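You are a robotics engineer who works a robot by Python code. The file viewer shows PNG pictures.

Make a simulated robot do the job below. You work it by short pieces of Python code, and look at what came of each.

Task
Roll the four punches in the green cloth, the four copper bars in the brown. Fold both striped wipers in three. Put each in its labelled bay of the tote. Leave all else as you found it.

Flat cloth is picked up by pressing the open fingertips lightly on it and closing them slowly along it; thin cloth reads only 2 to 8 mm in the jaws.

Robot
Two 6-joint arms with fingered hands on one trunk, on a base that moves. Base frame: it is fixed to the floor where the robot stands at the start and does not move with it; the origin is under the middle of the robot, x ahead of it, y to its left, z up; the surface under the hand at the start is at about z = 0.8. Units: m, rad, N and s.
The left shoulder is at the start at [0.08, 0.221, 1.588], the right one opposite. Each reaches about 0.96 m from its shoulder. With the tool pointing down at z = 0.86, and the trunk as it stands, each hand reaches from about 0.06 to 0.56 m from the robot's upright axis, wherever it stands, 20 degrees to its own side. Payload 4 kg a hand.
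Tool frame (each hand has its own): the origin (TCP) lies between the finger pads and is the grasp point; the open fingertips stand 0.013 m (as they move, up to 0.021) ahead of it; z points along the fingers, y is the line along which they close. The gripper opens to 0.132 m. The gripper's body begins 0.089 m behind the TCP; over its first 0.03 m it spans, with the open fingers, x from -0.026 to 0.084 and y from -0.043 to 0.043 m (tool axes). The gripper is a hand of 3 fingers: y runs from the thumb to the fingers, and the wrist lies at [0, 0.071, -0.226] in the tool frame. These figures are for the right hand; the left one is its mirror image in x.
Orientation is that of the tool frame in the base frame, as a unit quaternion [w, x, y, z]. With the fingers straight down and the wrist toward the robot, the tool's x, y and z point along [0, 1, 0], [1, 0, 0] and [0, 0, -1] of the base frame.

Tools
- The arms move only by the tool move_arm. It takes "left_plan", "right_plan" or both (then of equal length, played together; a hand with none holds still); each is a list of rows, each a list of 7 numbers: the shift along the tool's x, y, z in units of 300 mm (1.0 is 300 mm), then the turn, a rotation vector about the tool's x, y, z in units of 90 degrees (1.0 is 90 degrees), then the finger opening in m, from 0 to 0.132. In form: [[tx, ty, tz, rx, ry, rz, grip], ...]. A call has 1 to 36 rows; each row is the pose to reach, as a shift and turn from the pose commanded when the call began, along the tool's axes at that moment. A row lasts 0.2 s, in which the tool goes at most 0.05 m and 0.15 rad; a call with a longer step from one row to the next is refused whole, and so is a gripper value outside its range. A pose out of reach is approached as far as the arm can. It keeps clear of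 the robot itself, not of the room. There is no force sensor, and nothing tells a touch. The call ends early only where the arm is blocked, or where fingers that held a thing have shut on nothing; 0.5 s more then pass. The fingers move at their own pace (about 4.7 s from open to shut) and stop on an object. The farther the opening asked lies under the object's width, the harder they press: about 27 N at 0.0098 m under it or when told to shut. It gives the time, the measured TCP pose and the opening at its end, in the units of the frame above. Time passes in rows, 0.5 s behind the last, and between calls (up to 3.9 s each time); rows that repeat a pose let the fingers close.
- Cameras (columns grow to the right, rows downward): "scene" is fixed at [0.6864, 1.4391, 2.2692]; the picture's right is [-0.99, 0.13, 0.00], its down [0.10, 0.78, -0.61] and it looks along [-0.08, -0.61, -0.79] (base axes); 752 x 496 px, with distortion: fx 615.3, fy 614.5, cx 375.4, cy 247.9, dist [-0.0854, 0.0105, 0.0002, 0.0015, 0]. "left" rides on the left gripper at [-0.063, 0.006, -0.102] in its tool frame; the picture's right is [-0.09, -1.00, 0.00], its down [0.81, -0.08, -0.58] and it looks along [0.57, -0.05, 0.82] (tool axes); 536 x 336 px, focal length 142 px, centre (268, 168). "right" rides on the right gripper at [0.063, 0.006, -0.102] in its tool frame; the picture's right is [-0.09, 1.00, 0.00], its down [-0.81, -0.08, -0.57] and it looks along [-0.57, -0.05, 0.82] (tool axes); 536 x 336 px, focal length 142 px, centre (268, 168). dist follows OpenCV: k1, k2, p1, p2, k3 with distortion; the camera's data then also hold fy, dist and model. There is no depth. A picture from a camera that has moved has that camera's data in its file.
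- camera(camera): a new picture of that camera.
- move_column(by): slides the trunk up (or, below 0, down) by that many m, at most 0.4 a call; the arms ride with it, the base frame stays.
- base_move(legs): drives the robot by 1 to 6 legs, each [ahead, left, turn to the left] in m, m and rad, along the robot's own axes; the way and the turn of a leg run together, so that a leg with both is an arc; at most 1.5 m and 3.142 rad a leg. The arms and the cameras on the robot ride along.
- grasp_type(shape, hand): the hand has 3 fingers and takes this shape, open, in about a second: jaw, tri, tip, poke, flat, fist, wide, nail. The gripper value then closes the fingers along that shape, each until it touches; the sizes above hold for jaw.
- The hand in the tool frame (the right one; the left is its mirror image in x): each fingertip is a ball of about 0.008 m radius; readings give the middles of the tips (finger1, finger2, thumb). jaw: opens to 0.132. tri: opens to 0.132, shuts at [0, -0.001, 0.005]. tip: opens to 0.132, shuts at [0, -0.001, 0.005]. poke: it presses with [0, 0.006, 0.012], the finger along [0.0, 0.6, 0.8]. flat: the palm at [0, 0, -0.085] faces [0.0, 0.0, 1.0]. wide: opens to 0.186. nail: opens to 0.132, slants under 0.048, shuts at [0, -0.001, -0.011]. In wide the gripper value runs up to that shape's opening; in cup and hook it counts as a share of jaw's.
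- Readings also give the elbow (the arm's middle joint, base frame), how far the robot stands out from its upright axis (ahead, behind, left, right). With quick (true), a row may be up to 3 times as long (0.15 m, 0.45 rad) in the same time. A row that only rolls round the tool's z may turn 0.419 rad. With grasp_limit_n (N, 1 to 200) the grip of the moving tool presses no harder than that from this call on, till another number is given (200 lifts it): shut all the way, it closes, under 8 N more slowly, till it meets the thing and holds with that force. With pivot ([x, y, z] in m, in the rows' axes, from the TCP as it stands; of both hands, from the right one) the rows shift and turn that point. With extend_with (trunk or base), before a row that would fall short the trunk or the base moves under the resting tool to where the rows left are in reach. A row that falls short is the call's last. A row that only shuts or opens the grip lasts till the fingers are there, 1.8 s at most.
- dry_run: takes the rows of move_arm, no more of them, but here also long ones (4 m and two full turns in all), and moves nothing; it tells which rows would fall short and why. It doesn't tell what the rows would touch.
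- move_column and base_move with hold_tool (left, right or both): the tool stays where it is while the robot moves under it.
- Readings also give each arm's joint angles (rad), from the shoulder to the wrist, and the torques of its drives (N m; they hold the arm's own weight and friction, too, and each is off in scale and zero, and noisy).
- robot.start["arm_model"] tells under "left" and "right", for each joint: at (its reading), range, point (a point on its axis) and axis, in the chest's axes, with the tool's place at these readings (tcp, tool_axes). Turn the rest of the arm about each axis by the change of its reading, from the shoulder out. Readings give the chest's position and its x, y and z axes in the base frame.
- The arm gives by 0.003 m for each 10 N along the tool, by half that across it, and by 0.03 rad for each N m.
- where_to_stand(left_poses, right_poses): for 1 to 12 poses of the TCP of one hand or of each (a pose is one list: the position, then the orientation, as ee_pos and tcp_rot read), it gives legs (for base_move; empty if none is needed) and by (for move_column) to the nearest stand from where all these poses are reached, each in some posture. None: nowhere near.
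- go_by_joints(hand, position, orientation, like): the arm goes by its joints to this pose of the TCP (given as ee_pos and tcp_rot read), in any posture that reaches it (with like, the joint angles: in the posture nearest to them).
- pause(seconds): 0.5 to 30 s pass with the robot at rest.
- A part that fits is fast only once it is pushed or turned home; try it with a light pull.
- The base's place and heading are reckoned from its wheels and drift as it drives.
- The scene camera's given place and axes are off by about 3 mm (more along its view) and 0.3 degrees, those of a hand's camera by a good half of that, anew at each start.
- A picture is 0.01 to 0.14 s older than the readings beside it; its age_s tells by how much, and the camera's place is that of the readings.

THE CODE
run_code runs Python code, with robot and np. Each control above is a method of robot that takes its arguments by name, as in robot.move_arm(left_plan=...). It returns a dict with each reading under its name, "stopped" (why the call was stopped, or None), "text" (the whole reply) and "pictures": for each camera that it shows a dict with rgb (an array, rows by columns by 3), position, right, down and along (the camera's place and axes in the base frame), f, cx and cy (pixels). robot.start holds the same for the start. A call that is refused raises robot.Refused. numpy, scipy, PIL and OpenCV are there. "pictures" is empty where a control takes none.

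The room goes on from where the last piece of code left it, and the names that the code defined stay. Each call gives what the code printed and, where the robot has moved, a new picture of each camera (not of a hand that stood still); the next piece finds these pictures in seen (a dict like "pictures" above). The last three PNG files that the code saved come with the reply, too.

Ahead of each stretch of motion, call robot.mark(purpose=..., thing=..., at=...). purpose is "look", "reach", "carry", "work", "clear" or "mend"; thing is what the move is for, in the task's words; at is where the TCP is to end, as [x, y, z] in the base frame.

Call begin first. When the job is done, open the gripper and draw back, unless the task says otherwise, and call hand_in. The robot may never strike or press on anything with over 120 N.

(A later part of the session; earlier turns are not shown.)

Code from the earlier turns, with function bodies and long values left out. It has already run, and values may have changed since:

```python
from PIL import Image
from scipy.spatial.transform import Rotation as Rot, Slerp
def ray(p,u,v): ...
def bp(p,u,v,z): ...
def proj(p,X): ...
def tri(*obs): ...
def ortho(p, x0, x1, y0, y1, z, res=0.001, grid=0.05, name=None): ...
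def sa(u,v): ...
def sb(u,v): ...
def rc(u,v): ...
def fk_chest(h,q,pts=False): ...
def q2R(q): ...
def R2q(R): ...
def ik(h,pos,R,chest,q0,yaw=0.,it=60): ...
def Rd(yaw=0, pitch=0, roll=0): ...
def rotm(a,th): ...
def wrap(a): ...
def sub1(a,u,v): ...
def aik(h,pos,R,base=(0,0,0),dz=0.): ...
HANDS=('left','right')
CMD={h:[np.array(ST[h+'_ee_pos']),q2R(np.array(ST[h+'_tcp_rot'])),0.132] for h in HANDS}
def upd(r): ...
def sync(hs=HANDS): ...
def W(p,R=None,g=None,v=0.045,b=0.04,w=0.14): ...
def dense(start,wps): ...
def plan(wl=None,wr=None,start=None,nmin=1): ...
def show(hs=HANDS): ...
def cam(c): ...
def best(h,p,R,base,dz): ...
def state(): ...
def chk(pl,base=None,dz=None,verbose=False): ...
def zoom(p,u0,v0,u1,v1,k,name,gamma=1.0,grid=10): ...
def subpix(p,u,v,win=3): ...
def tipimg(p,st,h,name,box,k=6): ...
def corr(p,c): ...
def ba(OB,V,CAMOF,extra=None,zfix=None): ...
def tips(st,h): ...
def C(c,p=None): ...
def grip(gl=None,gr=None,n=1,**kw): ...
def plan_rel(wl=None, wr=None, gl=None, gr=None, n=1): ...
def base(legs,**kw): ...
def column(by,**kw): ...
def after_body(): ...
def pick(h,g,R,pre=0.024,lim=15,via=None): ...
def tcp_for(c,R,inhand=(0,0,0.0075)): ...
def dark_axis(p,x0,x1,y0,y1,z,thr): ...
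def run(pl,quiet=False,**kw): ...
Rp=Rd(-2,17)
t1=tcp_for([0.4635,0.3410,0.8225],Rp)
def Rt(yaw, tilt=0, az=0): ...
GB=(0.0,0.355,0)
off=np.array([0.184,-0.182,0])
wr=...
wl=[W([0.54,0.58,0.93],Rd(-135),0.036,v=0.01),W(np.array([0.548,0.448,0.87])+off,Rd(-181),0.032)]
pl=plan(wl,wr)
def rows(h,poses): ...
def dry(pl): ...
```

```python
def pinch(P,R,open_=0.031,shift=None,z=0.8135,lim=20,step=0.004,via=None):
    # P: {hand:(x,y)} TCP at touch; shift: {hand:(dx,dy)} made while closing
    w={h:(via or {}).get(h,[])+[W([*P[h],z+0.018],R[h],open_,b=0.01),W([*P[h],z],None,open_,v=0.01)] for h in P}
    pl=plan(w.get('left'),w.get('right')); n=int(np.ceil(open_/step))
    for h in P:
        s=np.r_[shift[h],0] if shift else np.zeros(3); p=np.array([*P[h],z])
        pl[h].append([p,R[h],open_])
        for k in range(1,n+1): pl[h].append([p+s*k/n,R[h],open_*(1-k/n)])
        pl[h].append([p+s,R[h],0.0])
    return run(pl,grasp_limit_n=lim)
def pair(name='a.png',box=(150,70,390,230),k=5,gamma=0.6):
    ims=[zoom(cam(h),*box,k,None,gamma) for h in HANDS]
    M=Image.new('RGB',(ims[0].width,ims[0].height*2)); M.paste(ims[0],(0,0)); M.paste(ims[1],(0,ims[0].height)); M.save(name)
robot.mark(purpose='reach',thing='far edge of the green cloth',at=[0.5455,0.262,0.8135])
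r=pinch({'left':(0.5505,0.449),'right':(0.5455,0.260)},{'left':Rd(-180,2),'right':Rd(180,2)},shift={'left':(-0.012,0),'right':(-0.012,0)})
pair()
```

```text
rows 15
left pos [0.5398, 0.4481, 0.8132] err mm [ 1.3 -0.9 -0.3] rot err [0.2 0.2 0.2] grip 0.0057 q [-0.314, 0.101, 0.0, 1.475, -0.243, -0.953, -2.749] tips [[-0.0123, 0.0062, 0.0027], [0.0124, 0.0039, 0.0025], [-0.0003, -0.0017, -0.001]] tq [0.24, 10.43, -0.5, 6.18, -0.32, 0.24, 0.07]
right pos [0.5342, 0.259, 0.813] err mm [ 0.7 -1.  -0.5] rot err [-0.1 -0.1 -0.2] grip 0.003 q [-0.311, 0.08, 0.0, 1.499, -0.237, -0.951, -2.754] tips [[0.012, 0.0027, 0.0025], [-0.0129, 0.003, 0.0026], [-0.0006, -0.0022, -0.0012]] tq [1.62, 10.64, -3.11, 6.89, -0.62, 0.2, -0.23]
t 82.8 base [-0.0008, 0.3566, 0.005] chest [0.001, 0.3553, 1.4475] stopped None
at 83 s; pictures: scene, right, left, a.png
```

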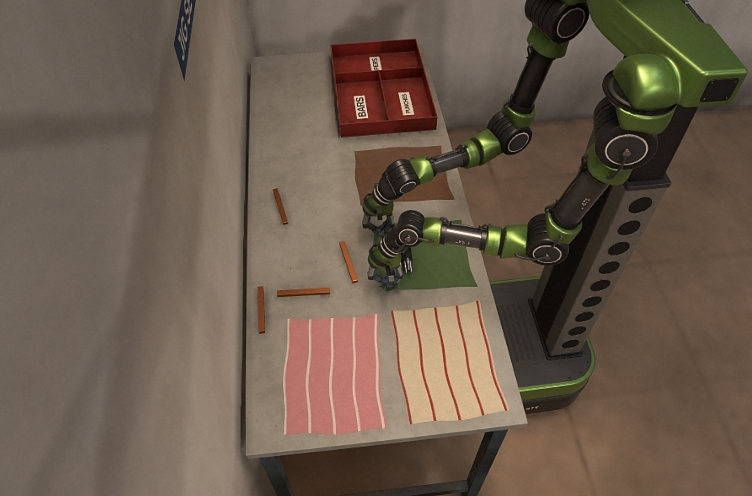

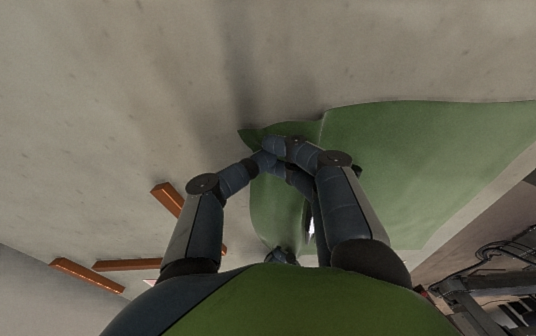

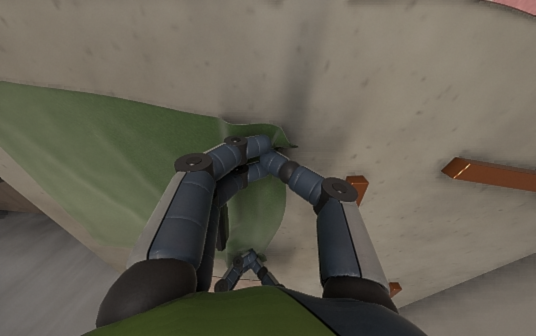

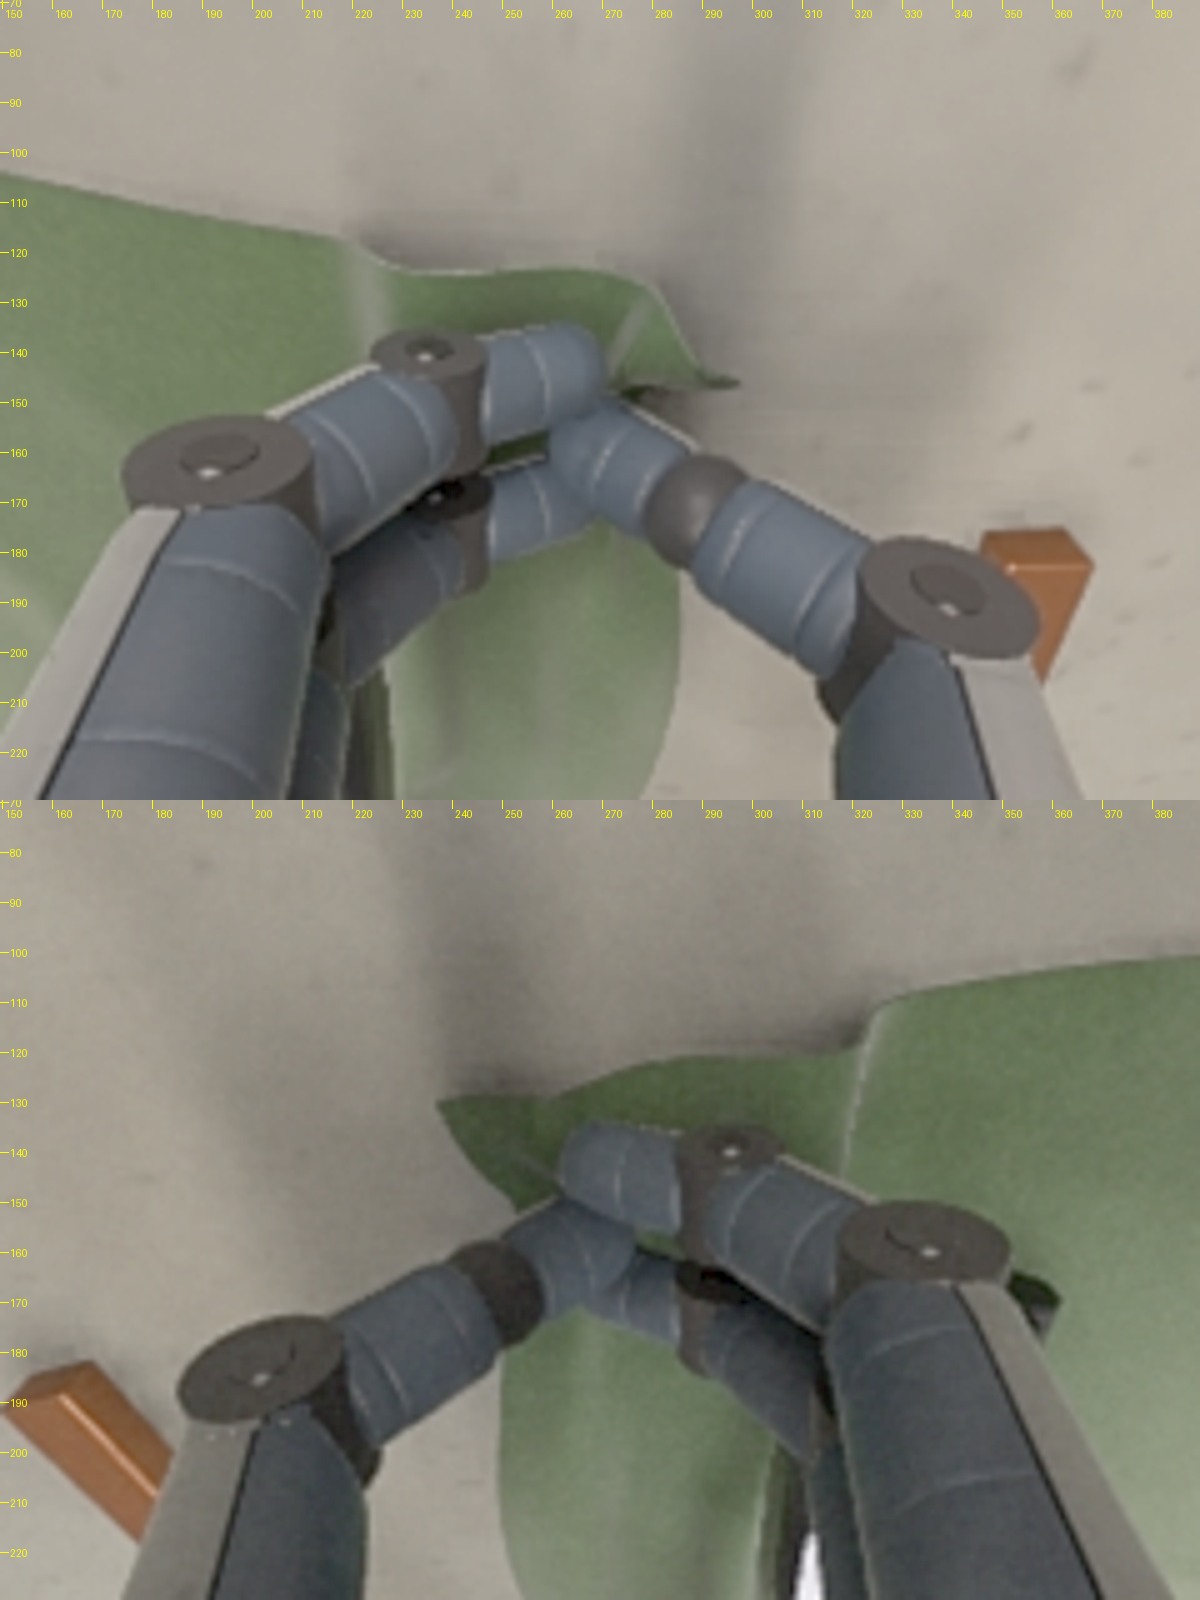

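```python
def two(way,yl,yr,dxl=0.0,dxr=0.0,g=None,yaw=0):
    # way: list of (x,z,tilt,v); both hands alike; tilt>0: fingers point away from the robot
    wl=[W([x+dxl,yl,z],Rt(-180+yaw,t),g,v=v,b=0.02) for x,z,t,v in way]; wr=[W([x+dxr,yr,z],Rt(180+yaw,t),g,v=v,b=0.02) for x,z,t,v in way]
    return wl,wr
robot.mark(purpose='work',thing='roll the green cloth: first flap over the punches',at=[0.49,0.26,0.865])
pl=plan(*two([(0.528,0.842,3,0.012),(0.492,0.866,15,0.015)],0.449,0.260,0.0025,-0.0025))
chk(pl); r=run(pl)
pair(box=(130,50,410,270),k=4)
```

```text
left N 6 min margin 0.26 at 0 max joint step 0.08 end q [-0.43 -0.17  0.    1.84 -0.48 -0.81 -2.54]
right N 6 min margin 0.25 at 0 max joint step 0.08 end q [-0.41 -0.2   0.    1.86 -0.47 -0.8  -2.55]
rows 6
left pos [0.4956, 0.4484, 0.8657] err mm [ 1.1 -0.6 -0.3] rot err [0.1 0.2 0.3] grip 0.0054 q [-0.417, -0.173, 0.0, 1.838, -0.482, -0.812, -2.545] tips [[-0.0123, 0.0062, 0.0027], [0.0124, 0.0039, 0.0025], [-0.0003, -0.0017, -0.001]] tq [0.34, 6.0, -0.57, 6.89, -0.49, 0.47, 0.07]
right pos [0.4908, 0.2597, 0.8649] err mm [ 1.3 -0.3 -1.1] rot err [ 0.   0.2 -0.2] grip 0.0 q [-0.415, -0.187, 0.0, 1.848, -0.478, -0.806, -2.548] tips [[0.012, 0.0033, 0.0028], [-0.0113, 0.0014, 0.003], [-0.0003, -0.0006, 0.0003]] tq [1.63, 5.86, -2.89, 7.09, -0.7, 0.4, -0.2]
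t 84.6 base [-0.0008, 0.3566, 0.005] chest [0.0001, 0.3553, 1.4475] stopped None
at 85 s; pictures: scene, right, left, a.png
```

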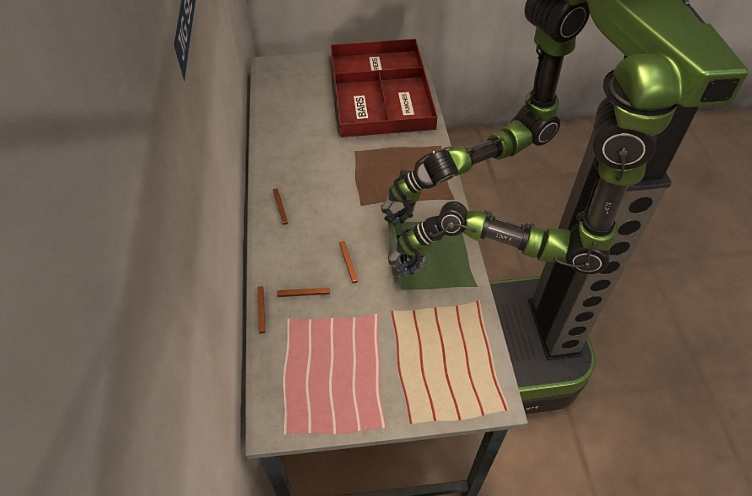

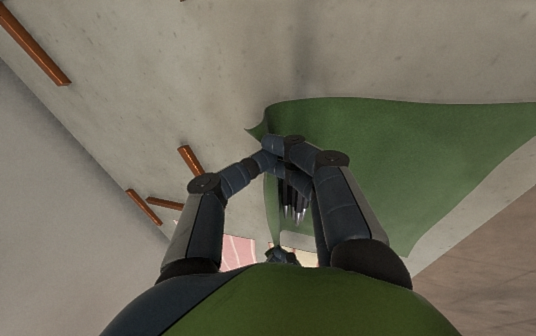

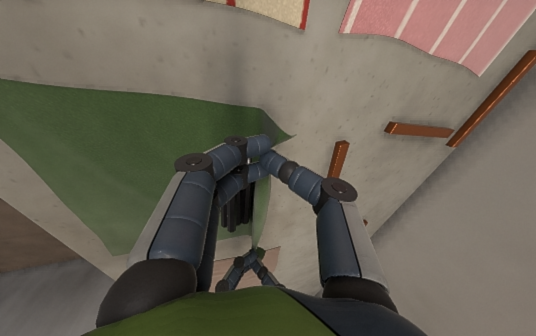

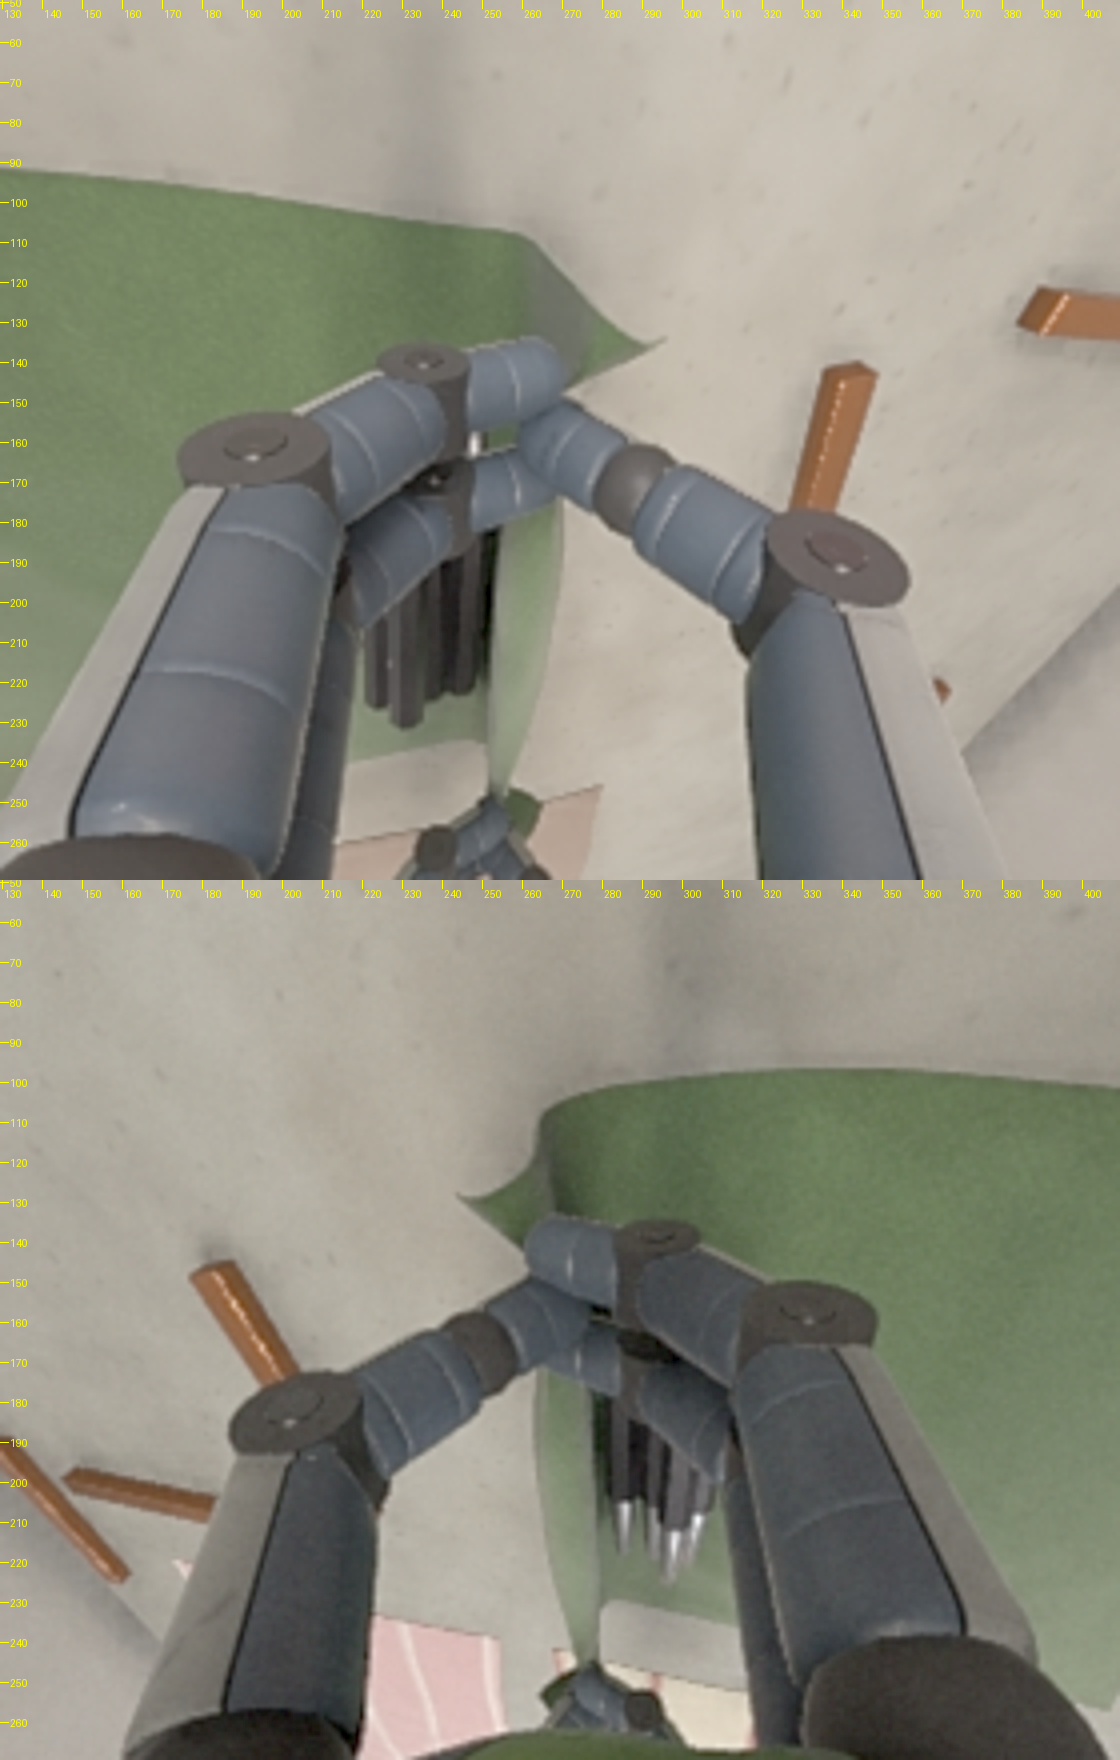

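```python
robot.mark(purpose='work',thing='roll the green cloth: first flap over the punches',at=[0.436,0.26,0.826])
pl=plan(*two([(0.455,0.858,30,0.014),(0.434,0.826,38,0.01)],0.449,0.260,0.0025,-0.0025))
chk(pl); r=run(pl)
pair(box=(130,50,410,270),k=4)
```

```text
left N 8 min margin 0.53 at 0 max joint step 0.22 end q [-0.68 -0.4   0.    1.7  -1.57 -0.66 -1.4 ]
right N 8 min margin 0.52 at 0 max joint step 0.23 end q [-0.66 -0.43  0.    1.72 -1.59 -0.65 -1.38]
rows 8
left pos [0.4375, 0.449, 0.8259] err mm [ 1.   0.  -0.1] rot err [-0.1  0.1  0.1] grip 0.0048 q [-0.658, -0.403, 0.0, 1.707, -1.573, -0.642, -1.405] tips [[-0.0114, 0.0045, 0.0034], [0.0124, 0.0039, 0.0025], [-0.0003, -0.0017, -0.001]] tq [0.69, 1.81, -1.02, 6.09, -0.78, -0.15, 0.1]
right pos [0.4325, 0.2593, 0.8256] err mm [ 1.  -0.7 -0.4] rot err [-0.   0.1 -0.2] grip 0.0 q [-0.665, -0.415, 0.0, 1.712, -1.58, -0.649, -1.396] tips [[0.0113, 0.0019, 0.0028], [-0.0113, 0.0014, 0.003], [-0.0003, -0.0006, 0.0003]] tq [1.59, 1.14, -2.99, 6.49, -1.03, -0.39, -0.22]
t 87.7 base [-0.0008, 0.3566, 0.005] chest [-0.0011, 0.3554, 1.4475] stopped None
at 88 s; pictures: scene, right, left, a.png
```

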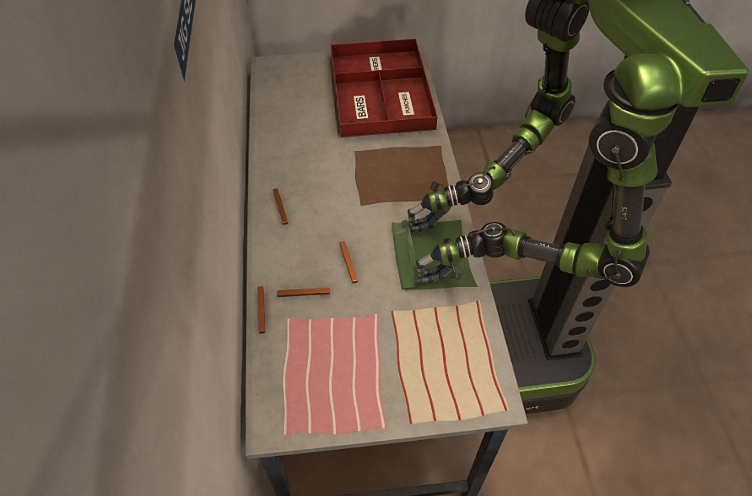

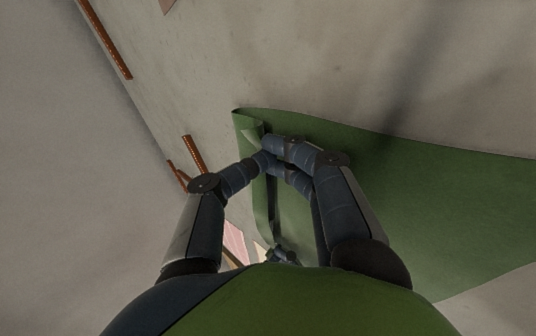

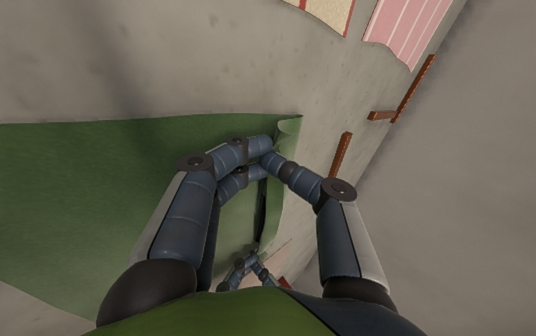

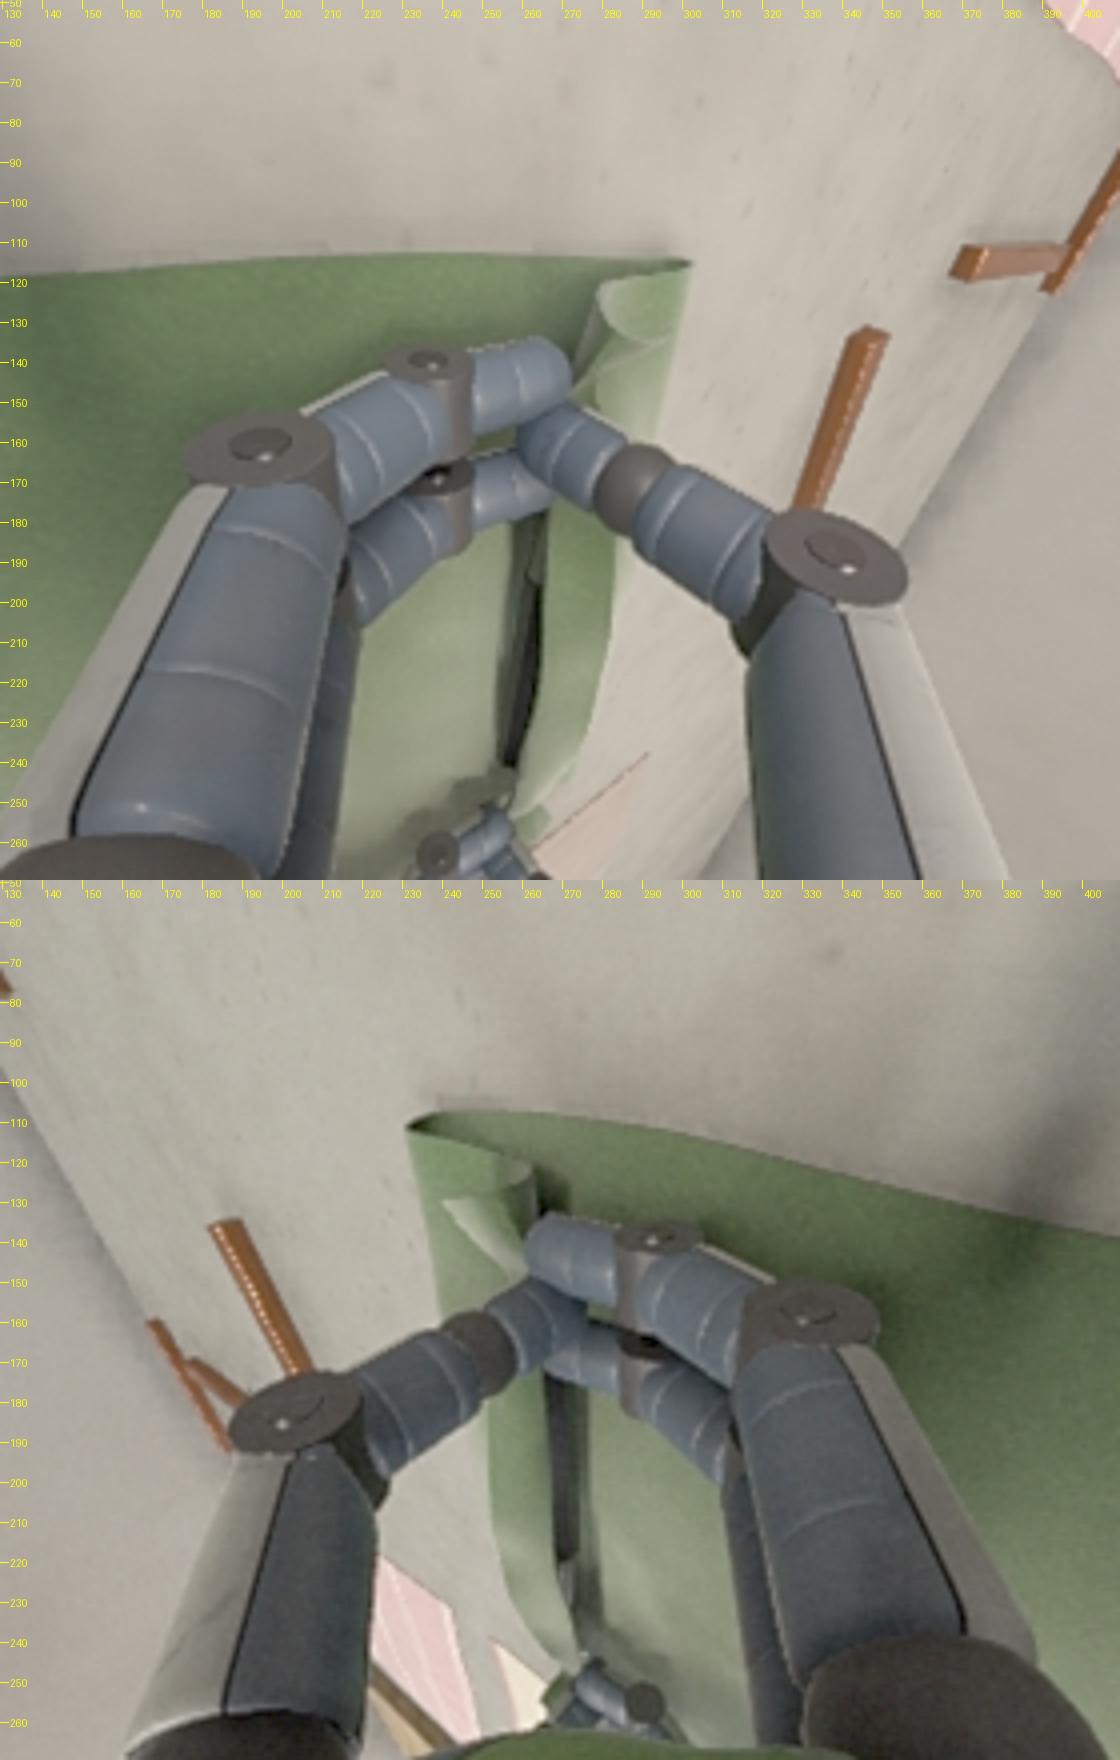

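```python
robot.mark(purpose='clear',thing='first flap of the green cloth',at=[0.40,0.26,0.83])
r=grip(0.016,0.016,quiet=True)
pair('c.png',box=(130,50,410,270),k=4)
robot.mark(purpose='reach',thing='near edge of the green cloth',at=[0.31,0.27,0.85])
wl,wr=two([(0.40,0.827,36,0.014),(0.36,0.852,20,0.03)],0.449,0.260,0.0025,-0.0025,g=0.018)
wl+=[W([0.312,0.456,0.855],Rt(-180,2),0.031)]; wr+=[W([0.310,0.268,0.855],Rt(180,2),0.031)]
pl=plan(wl,wr); chk(pl)
if dry(pl): r=run(pl)
ortho(C('right',cam('right')),0.25,0.60,0.18,0.55,0.802,0.0004,0.02,'a.png')
ortho(C('left',cam('left')),0.25,0.60,0.18,0.55,0.802,0.0004,0.02,'b.png')
```

```text
left N 9 min margin 0.45 at 8 max joint step 0.25 end q [-0.68 -0.5   0.    2.12 -0.5  -1.06 -2.35]
right N 9 min margin 0.45 at 8 max joint step 0.25 end q [-0.71 -0.5   0.    2.11 -0.52 -1.08 -2.3 ]
dry 9 ['every row is in reach']
rows 9
left pos [0.313, 0.4554, 0.8552] err mm [ 1.  -0.6  0.2] rot err [ 0.2 -0.1 -0.2] grip 0.0312 q [-0.66, -0.499, 0.0, 2.117, -0.492, -1.052, -2.363] tips [[-0.0122, 0.0239, 0.0058], [0.0114, 0.0244, 0.0058], [0.0007, -0.0254, 0.0037]] tq [0.3, -0.23, -0.33, 6.2, -0.43, 0.26, 0.14]
right pos [0.3102, 0.268, 0.8543] err mm [ 0.2  0.  -0.7] rot err [0.2 0.1 0.2] grip 0.0306 q [-0.712, -0.483, 0.0, 2.105, -0.513, -1.082, -2.313] tips [[0.0117, 0.0235, 0.0052], [-0.0125, 0.0237, 0.0048], [-0.0001, -0.0245, 0.0033]] tq [1.76, 0.77, -3.05, 6.42, -0.77, 0.17, -0.19]
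t 91.7 base [-0.0008, 0.3566, 0.005] chest [-0.0015, 0.3554, 1.4475] stopped None
at 92 s; pictures: scene, right, left, c.png, a.png, b.png
```

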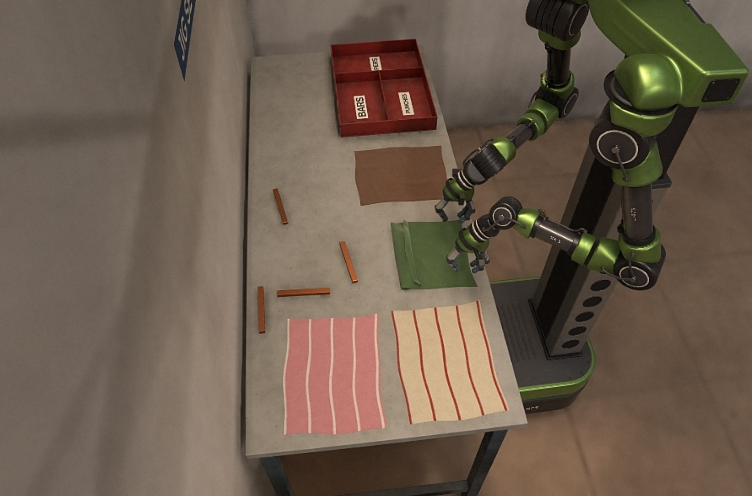

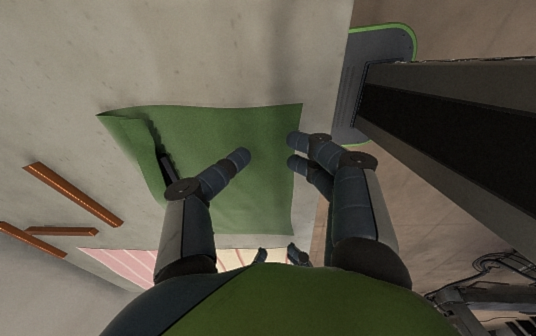

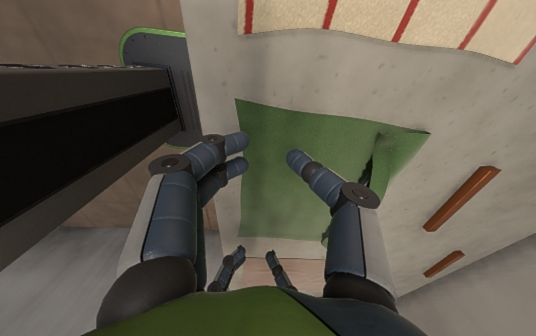

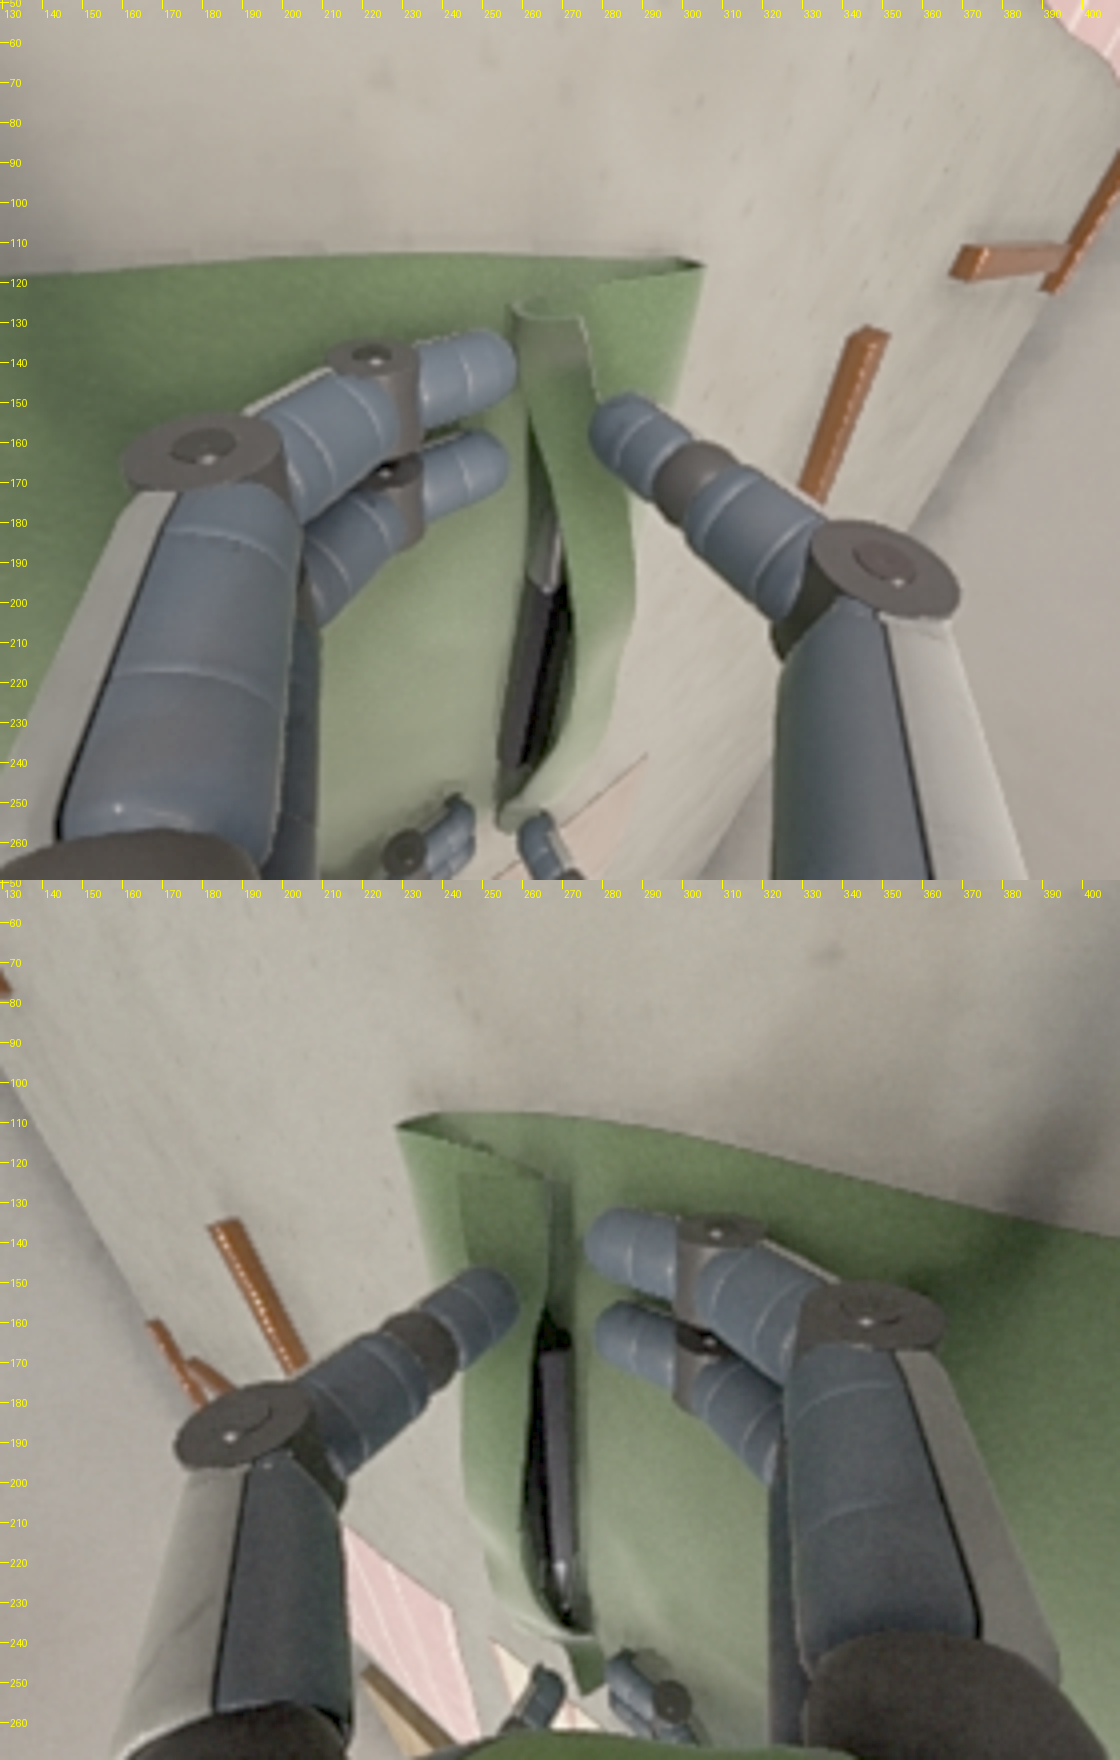

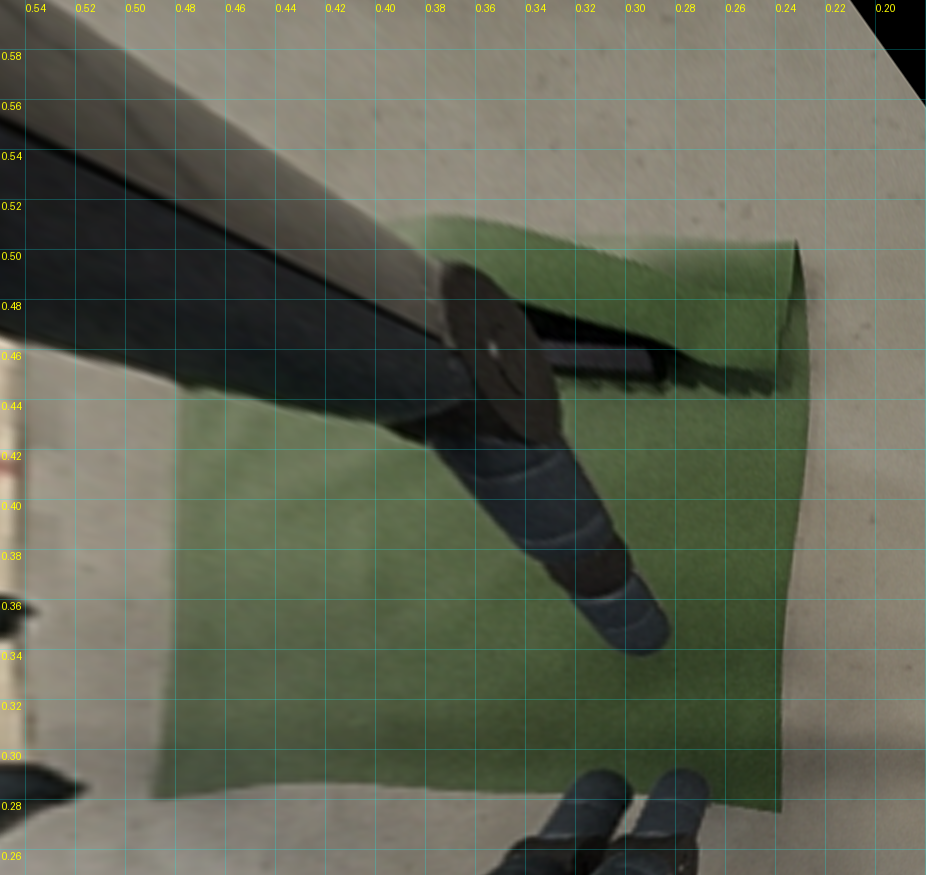

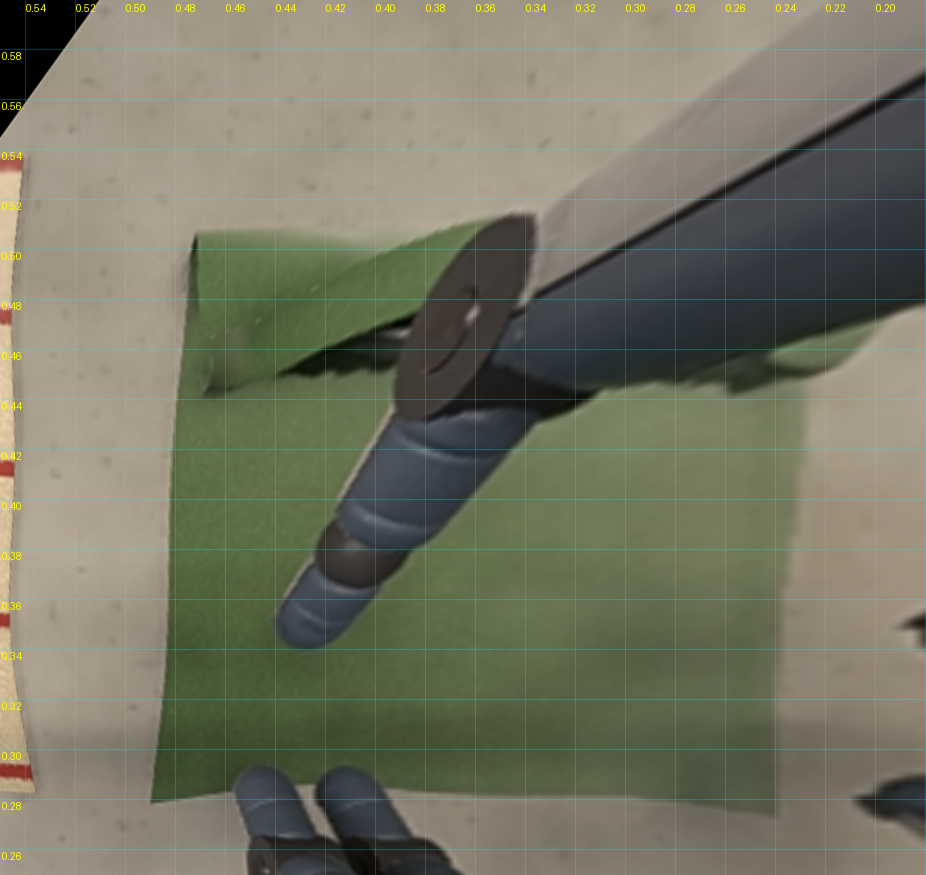

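```python
robot.mark(purpose='reach',thing='near edge of the green cloth',at=[0.305,0.268,0.8135])
r=pinch({'left':(0.3095,0.458),'right':(0.3045,0.268)},{'left':Rd(-180,1),'right':Rd(180,1)},shift={'left':(0.012,0),'right':(0.012,0)})
pair('c.png',box=(130,50,410,270),k=4)
robot.mark(purpose='work',thing='roll the green cloth: long end over the punches',at=[0.56,0.258,0.82])
pl=plan(*two([(0.328,0.845,0,0.014),(0.365,0.89,0,0.025)],0.456,0.266,0.002,-0.002))
chk(pl); r=run(pl)
pair(box=(130,50,410,270),k=4)
```

```text
rows 14
left pos [0.3224, 0.4574, 0.8138] err mm [ 0.9 -0.6  0.3] rot err [-0.1  0.1 -0.2] grip 0.0036 q [-0.588, -0.443, 0.0, 1.974, -0.429, -0.981, -2.416] tips [[-0.0116, 0.0041, 0.0034], [0.0121, 0.0042, 0.003], [0.0, -0.001, -0.0022]] tq [0.4, 0.16, -0.55, 5.85, -0.36, 0.24, 0.14]
right pos [0.3177, 0.2683, 0.8152] err mm [1.2 0.3 1.7] rot err [-0.2 -0.2  0.2] grip 0.0 q [-0.663, -0.433, 0.0, 1.969, -0.475, -1.019, -2.337] tips [[0.0118, 0.0048, 0.0061], [-0.0118, 0.0046, 0.0068], [-0.0004, -0.0054, 0.0035]] tq [1.12, -0.81, -3.05, 4.3, -0.31, -0.06, -0.12]
t 95.0 base [-0.0008, 0.3566, 0.005] chest [-0.0016, 0.3553, 1.4476] stopped None
left N 6 min margin 0.41 at 5 max joint step 0.06 end q [-0.52 -0.35  0.    2.13 -0.35 -1.17 -2.59]
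right N 6 min margin 0.43 at 5 max joint step 0.06 end q [-0.54 -0.36  0.    2.13 -0.37 -1.18 -2.56]
left pos [0.3545, 0.4561, 0.8728] err mm [0. 0. 0.] rot err [0. 0. 0.] grip 0.0 q [-0.532, -0.384, 0.0, 2.105, -0.372, -1.126, -2.555] tips [[-0.0114, 0.0032, 0.0036], [0.012, 0.0028, 0.0043], [-0.0003, -0.0023, 0.0011]] tq [0.53, 2.13, -0.47, 6.77, -0.33, 0.33, 0.1]
right pos [0.3494, 0.2661, 0.8714] err mm [0. 0. 0.] rot err [0. 0. 0.] grip 0.0 q [-0.578, -0.384, 0.0, 2.1, -0.393, -1.134, -2.503] tips [[0.012, 0.0039, 0.0051], [-0.0111, 0.0049, 0.0053], [-0.0003, -0.0035, 0.0028]] tq [1.95, 2.62, -3.11, 7.35, -0.7, 0.2, -0.22]
t 96.4 base [-0.0008, 0.3566, 0.005] chest [-0.0003, 0.3554, 1.4475] stopped stopped in row 5 (left hand): the held thing left the tool; the commanded pose is now the measured one
Traceback (most recent call last):
  File "code34", line 7, in <module>
    chk(pl); r=run(pl)
               ~~~^^^^
  File "code25", line 8, in run
    sync(pl.keys()); show(pl.keys()); raise RuntimeError('stopped: '+r['stopped'])
                                      ^^^^^^^^^^^^^^^^^^^^^^^^^^^^^^^^^^^^^^^^^^^^
RuntimeError: stopped: stopped in row 5 (left hand): the held thing left the tool; the commanded pose is now the measured one
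at 96 s; pictures: scene, right, left, c.png
```

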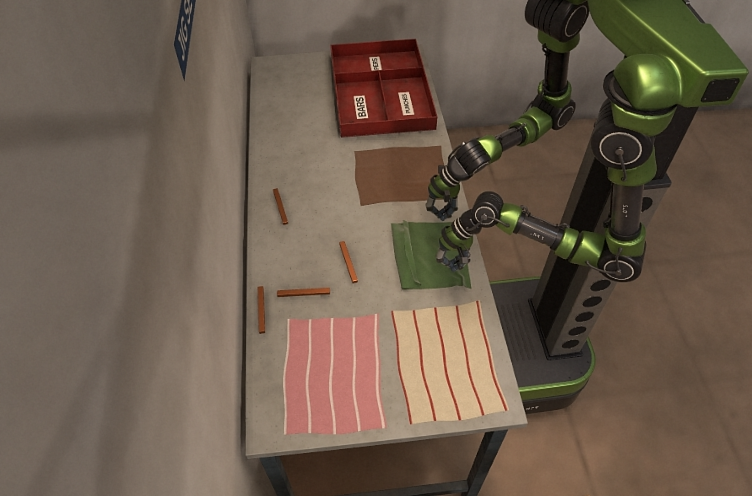

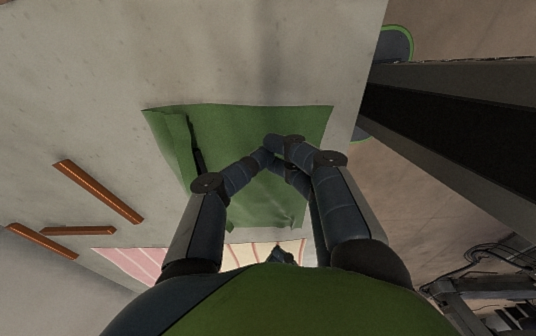

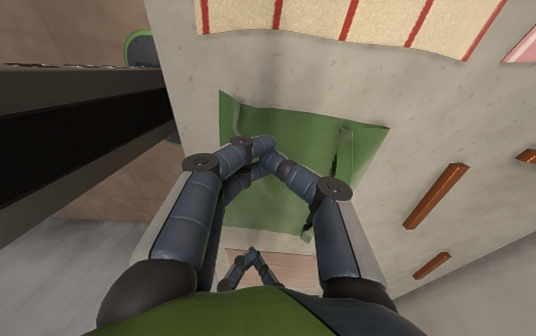

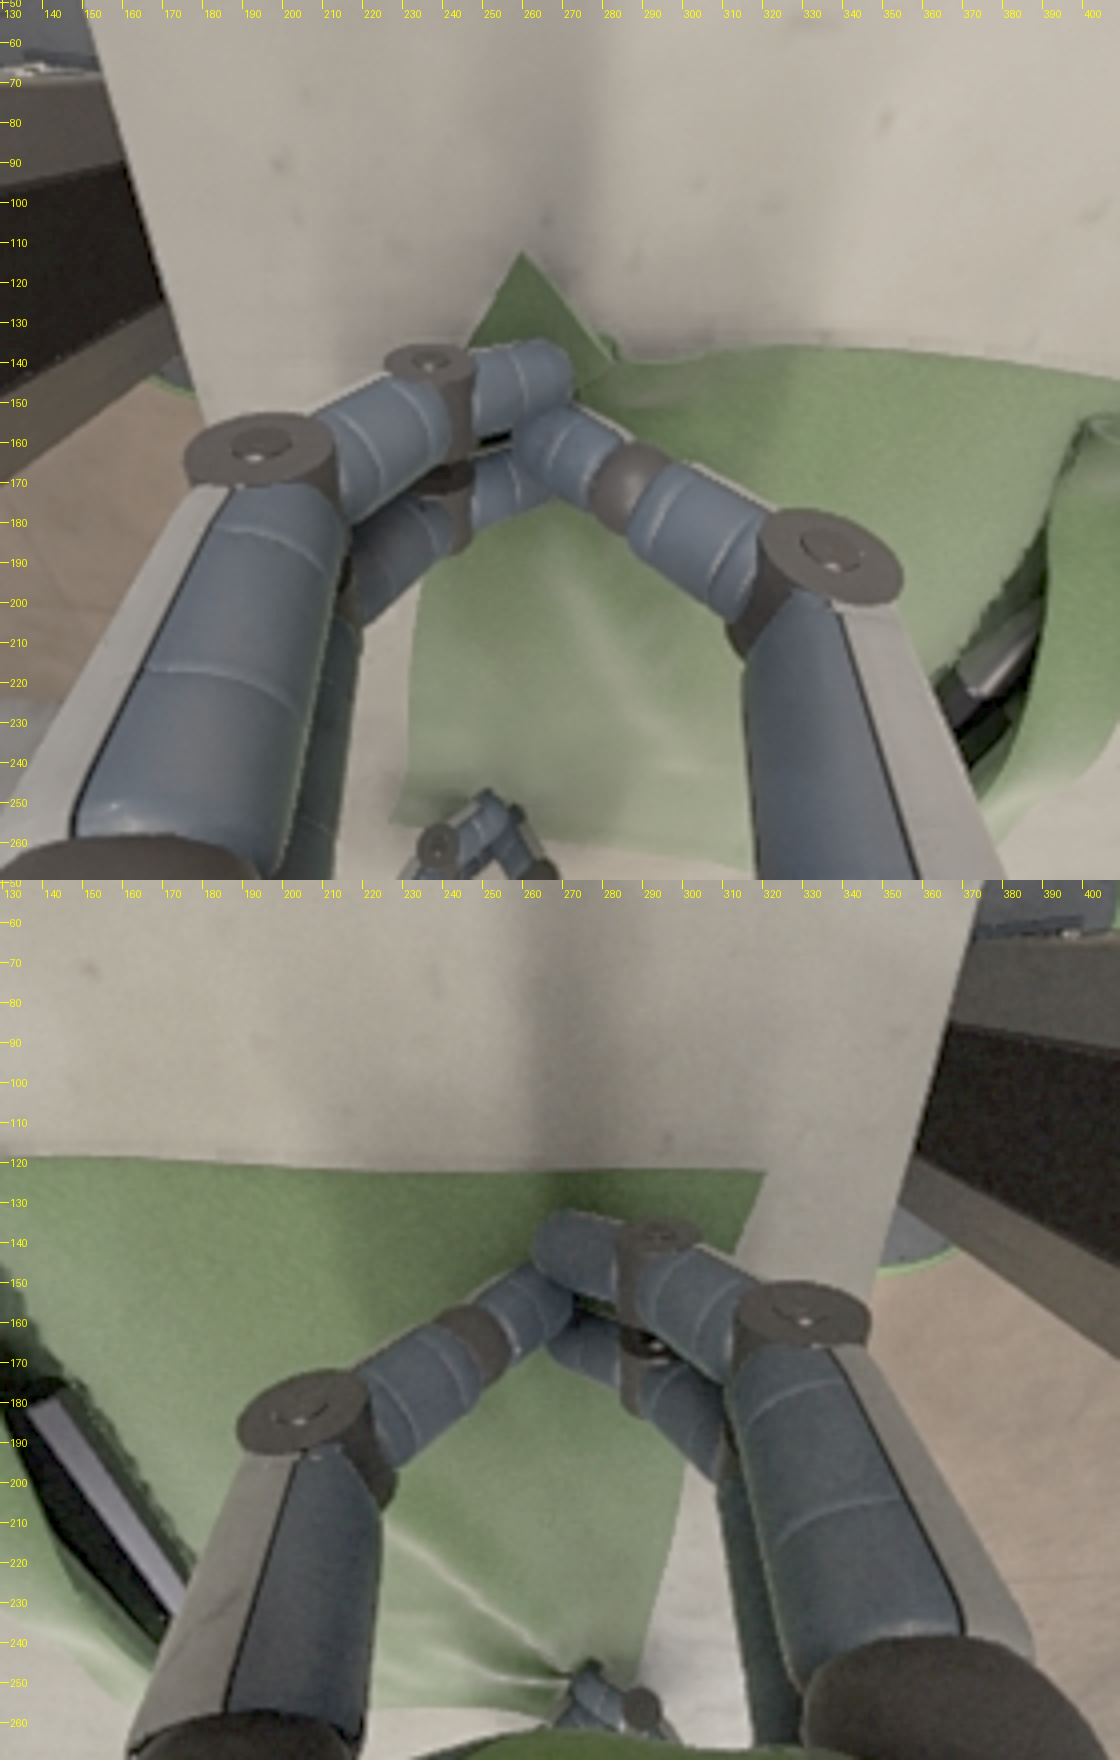

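```python
CMD['left'][2]=0.0; CMD['right'][2]=0.0
ortho(C('right',cam('right')),0.25,0.55,0.18,0.55,0.801,0.0004,0.02,'a.png')
ortho(C('left',cam('left')),0.25,0.55,0.18,0.55,0.801,0.0004,0.02,'b.png')
zoom(cam('scene'),370,200,500,310,9,'c.png',0.8)
```

```text
at 97 s; pictures: a.png, b.png, c.png
```

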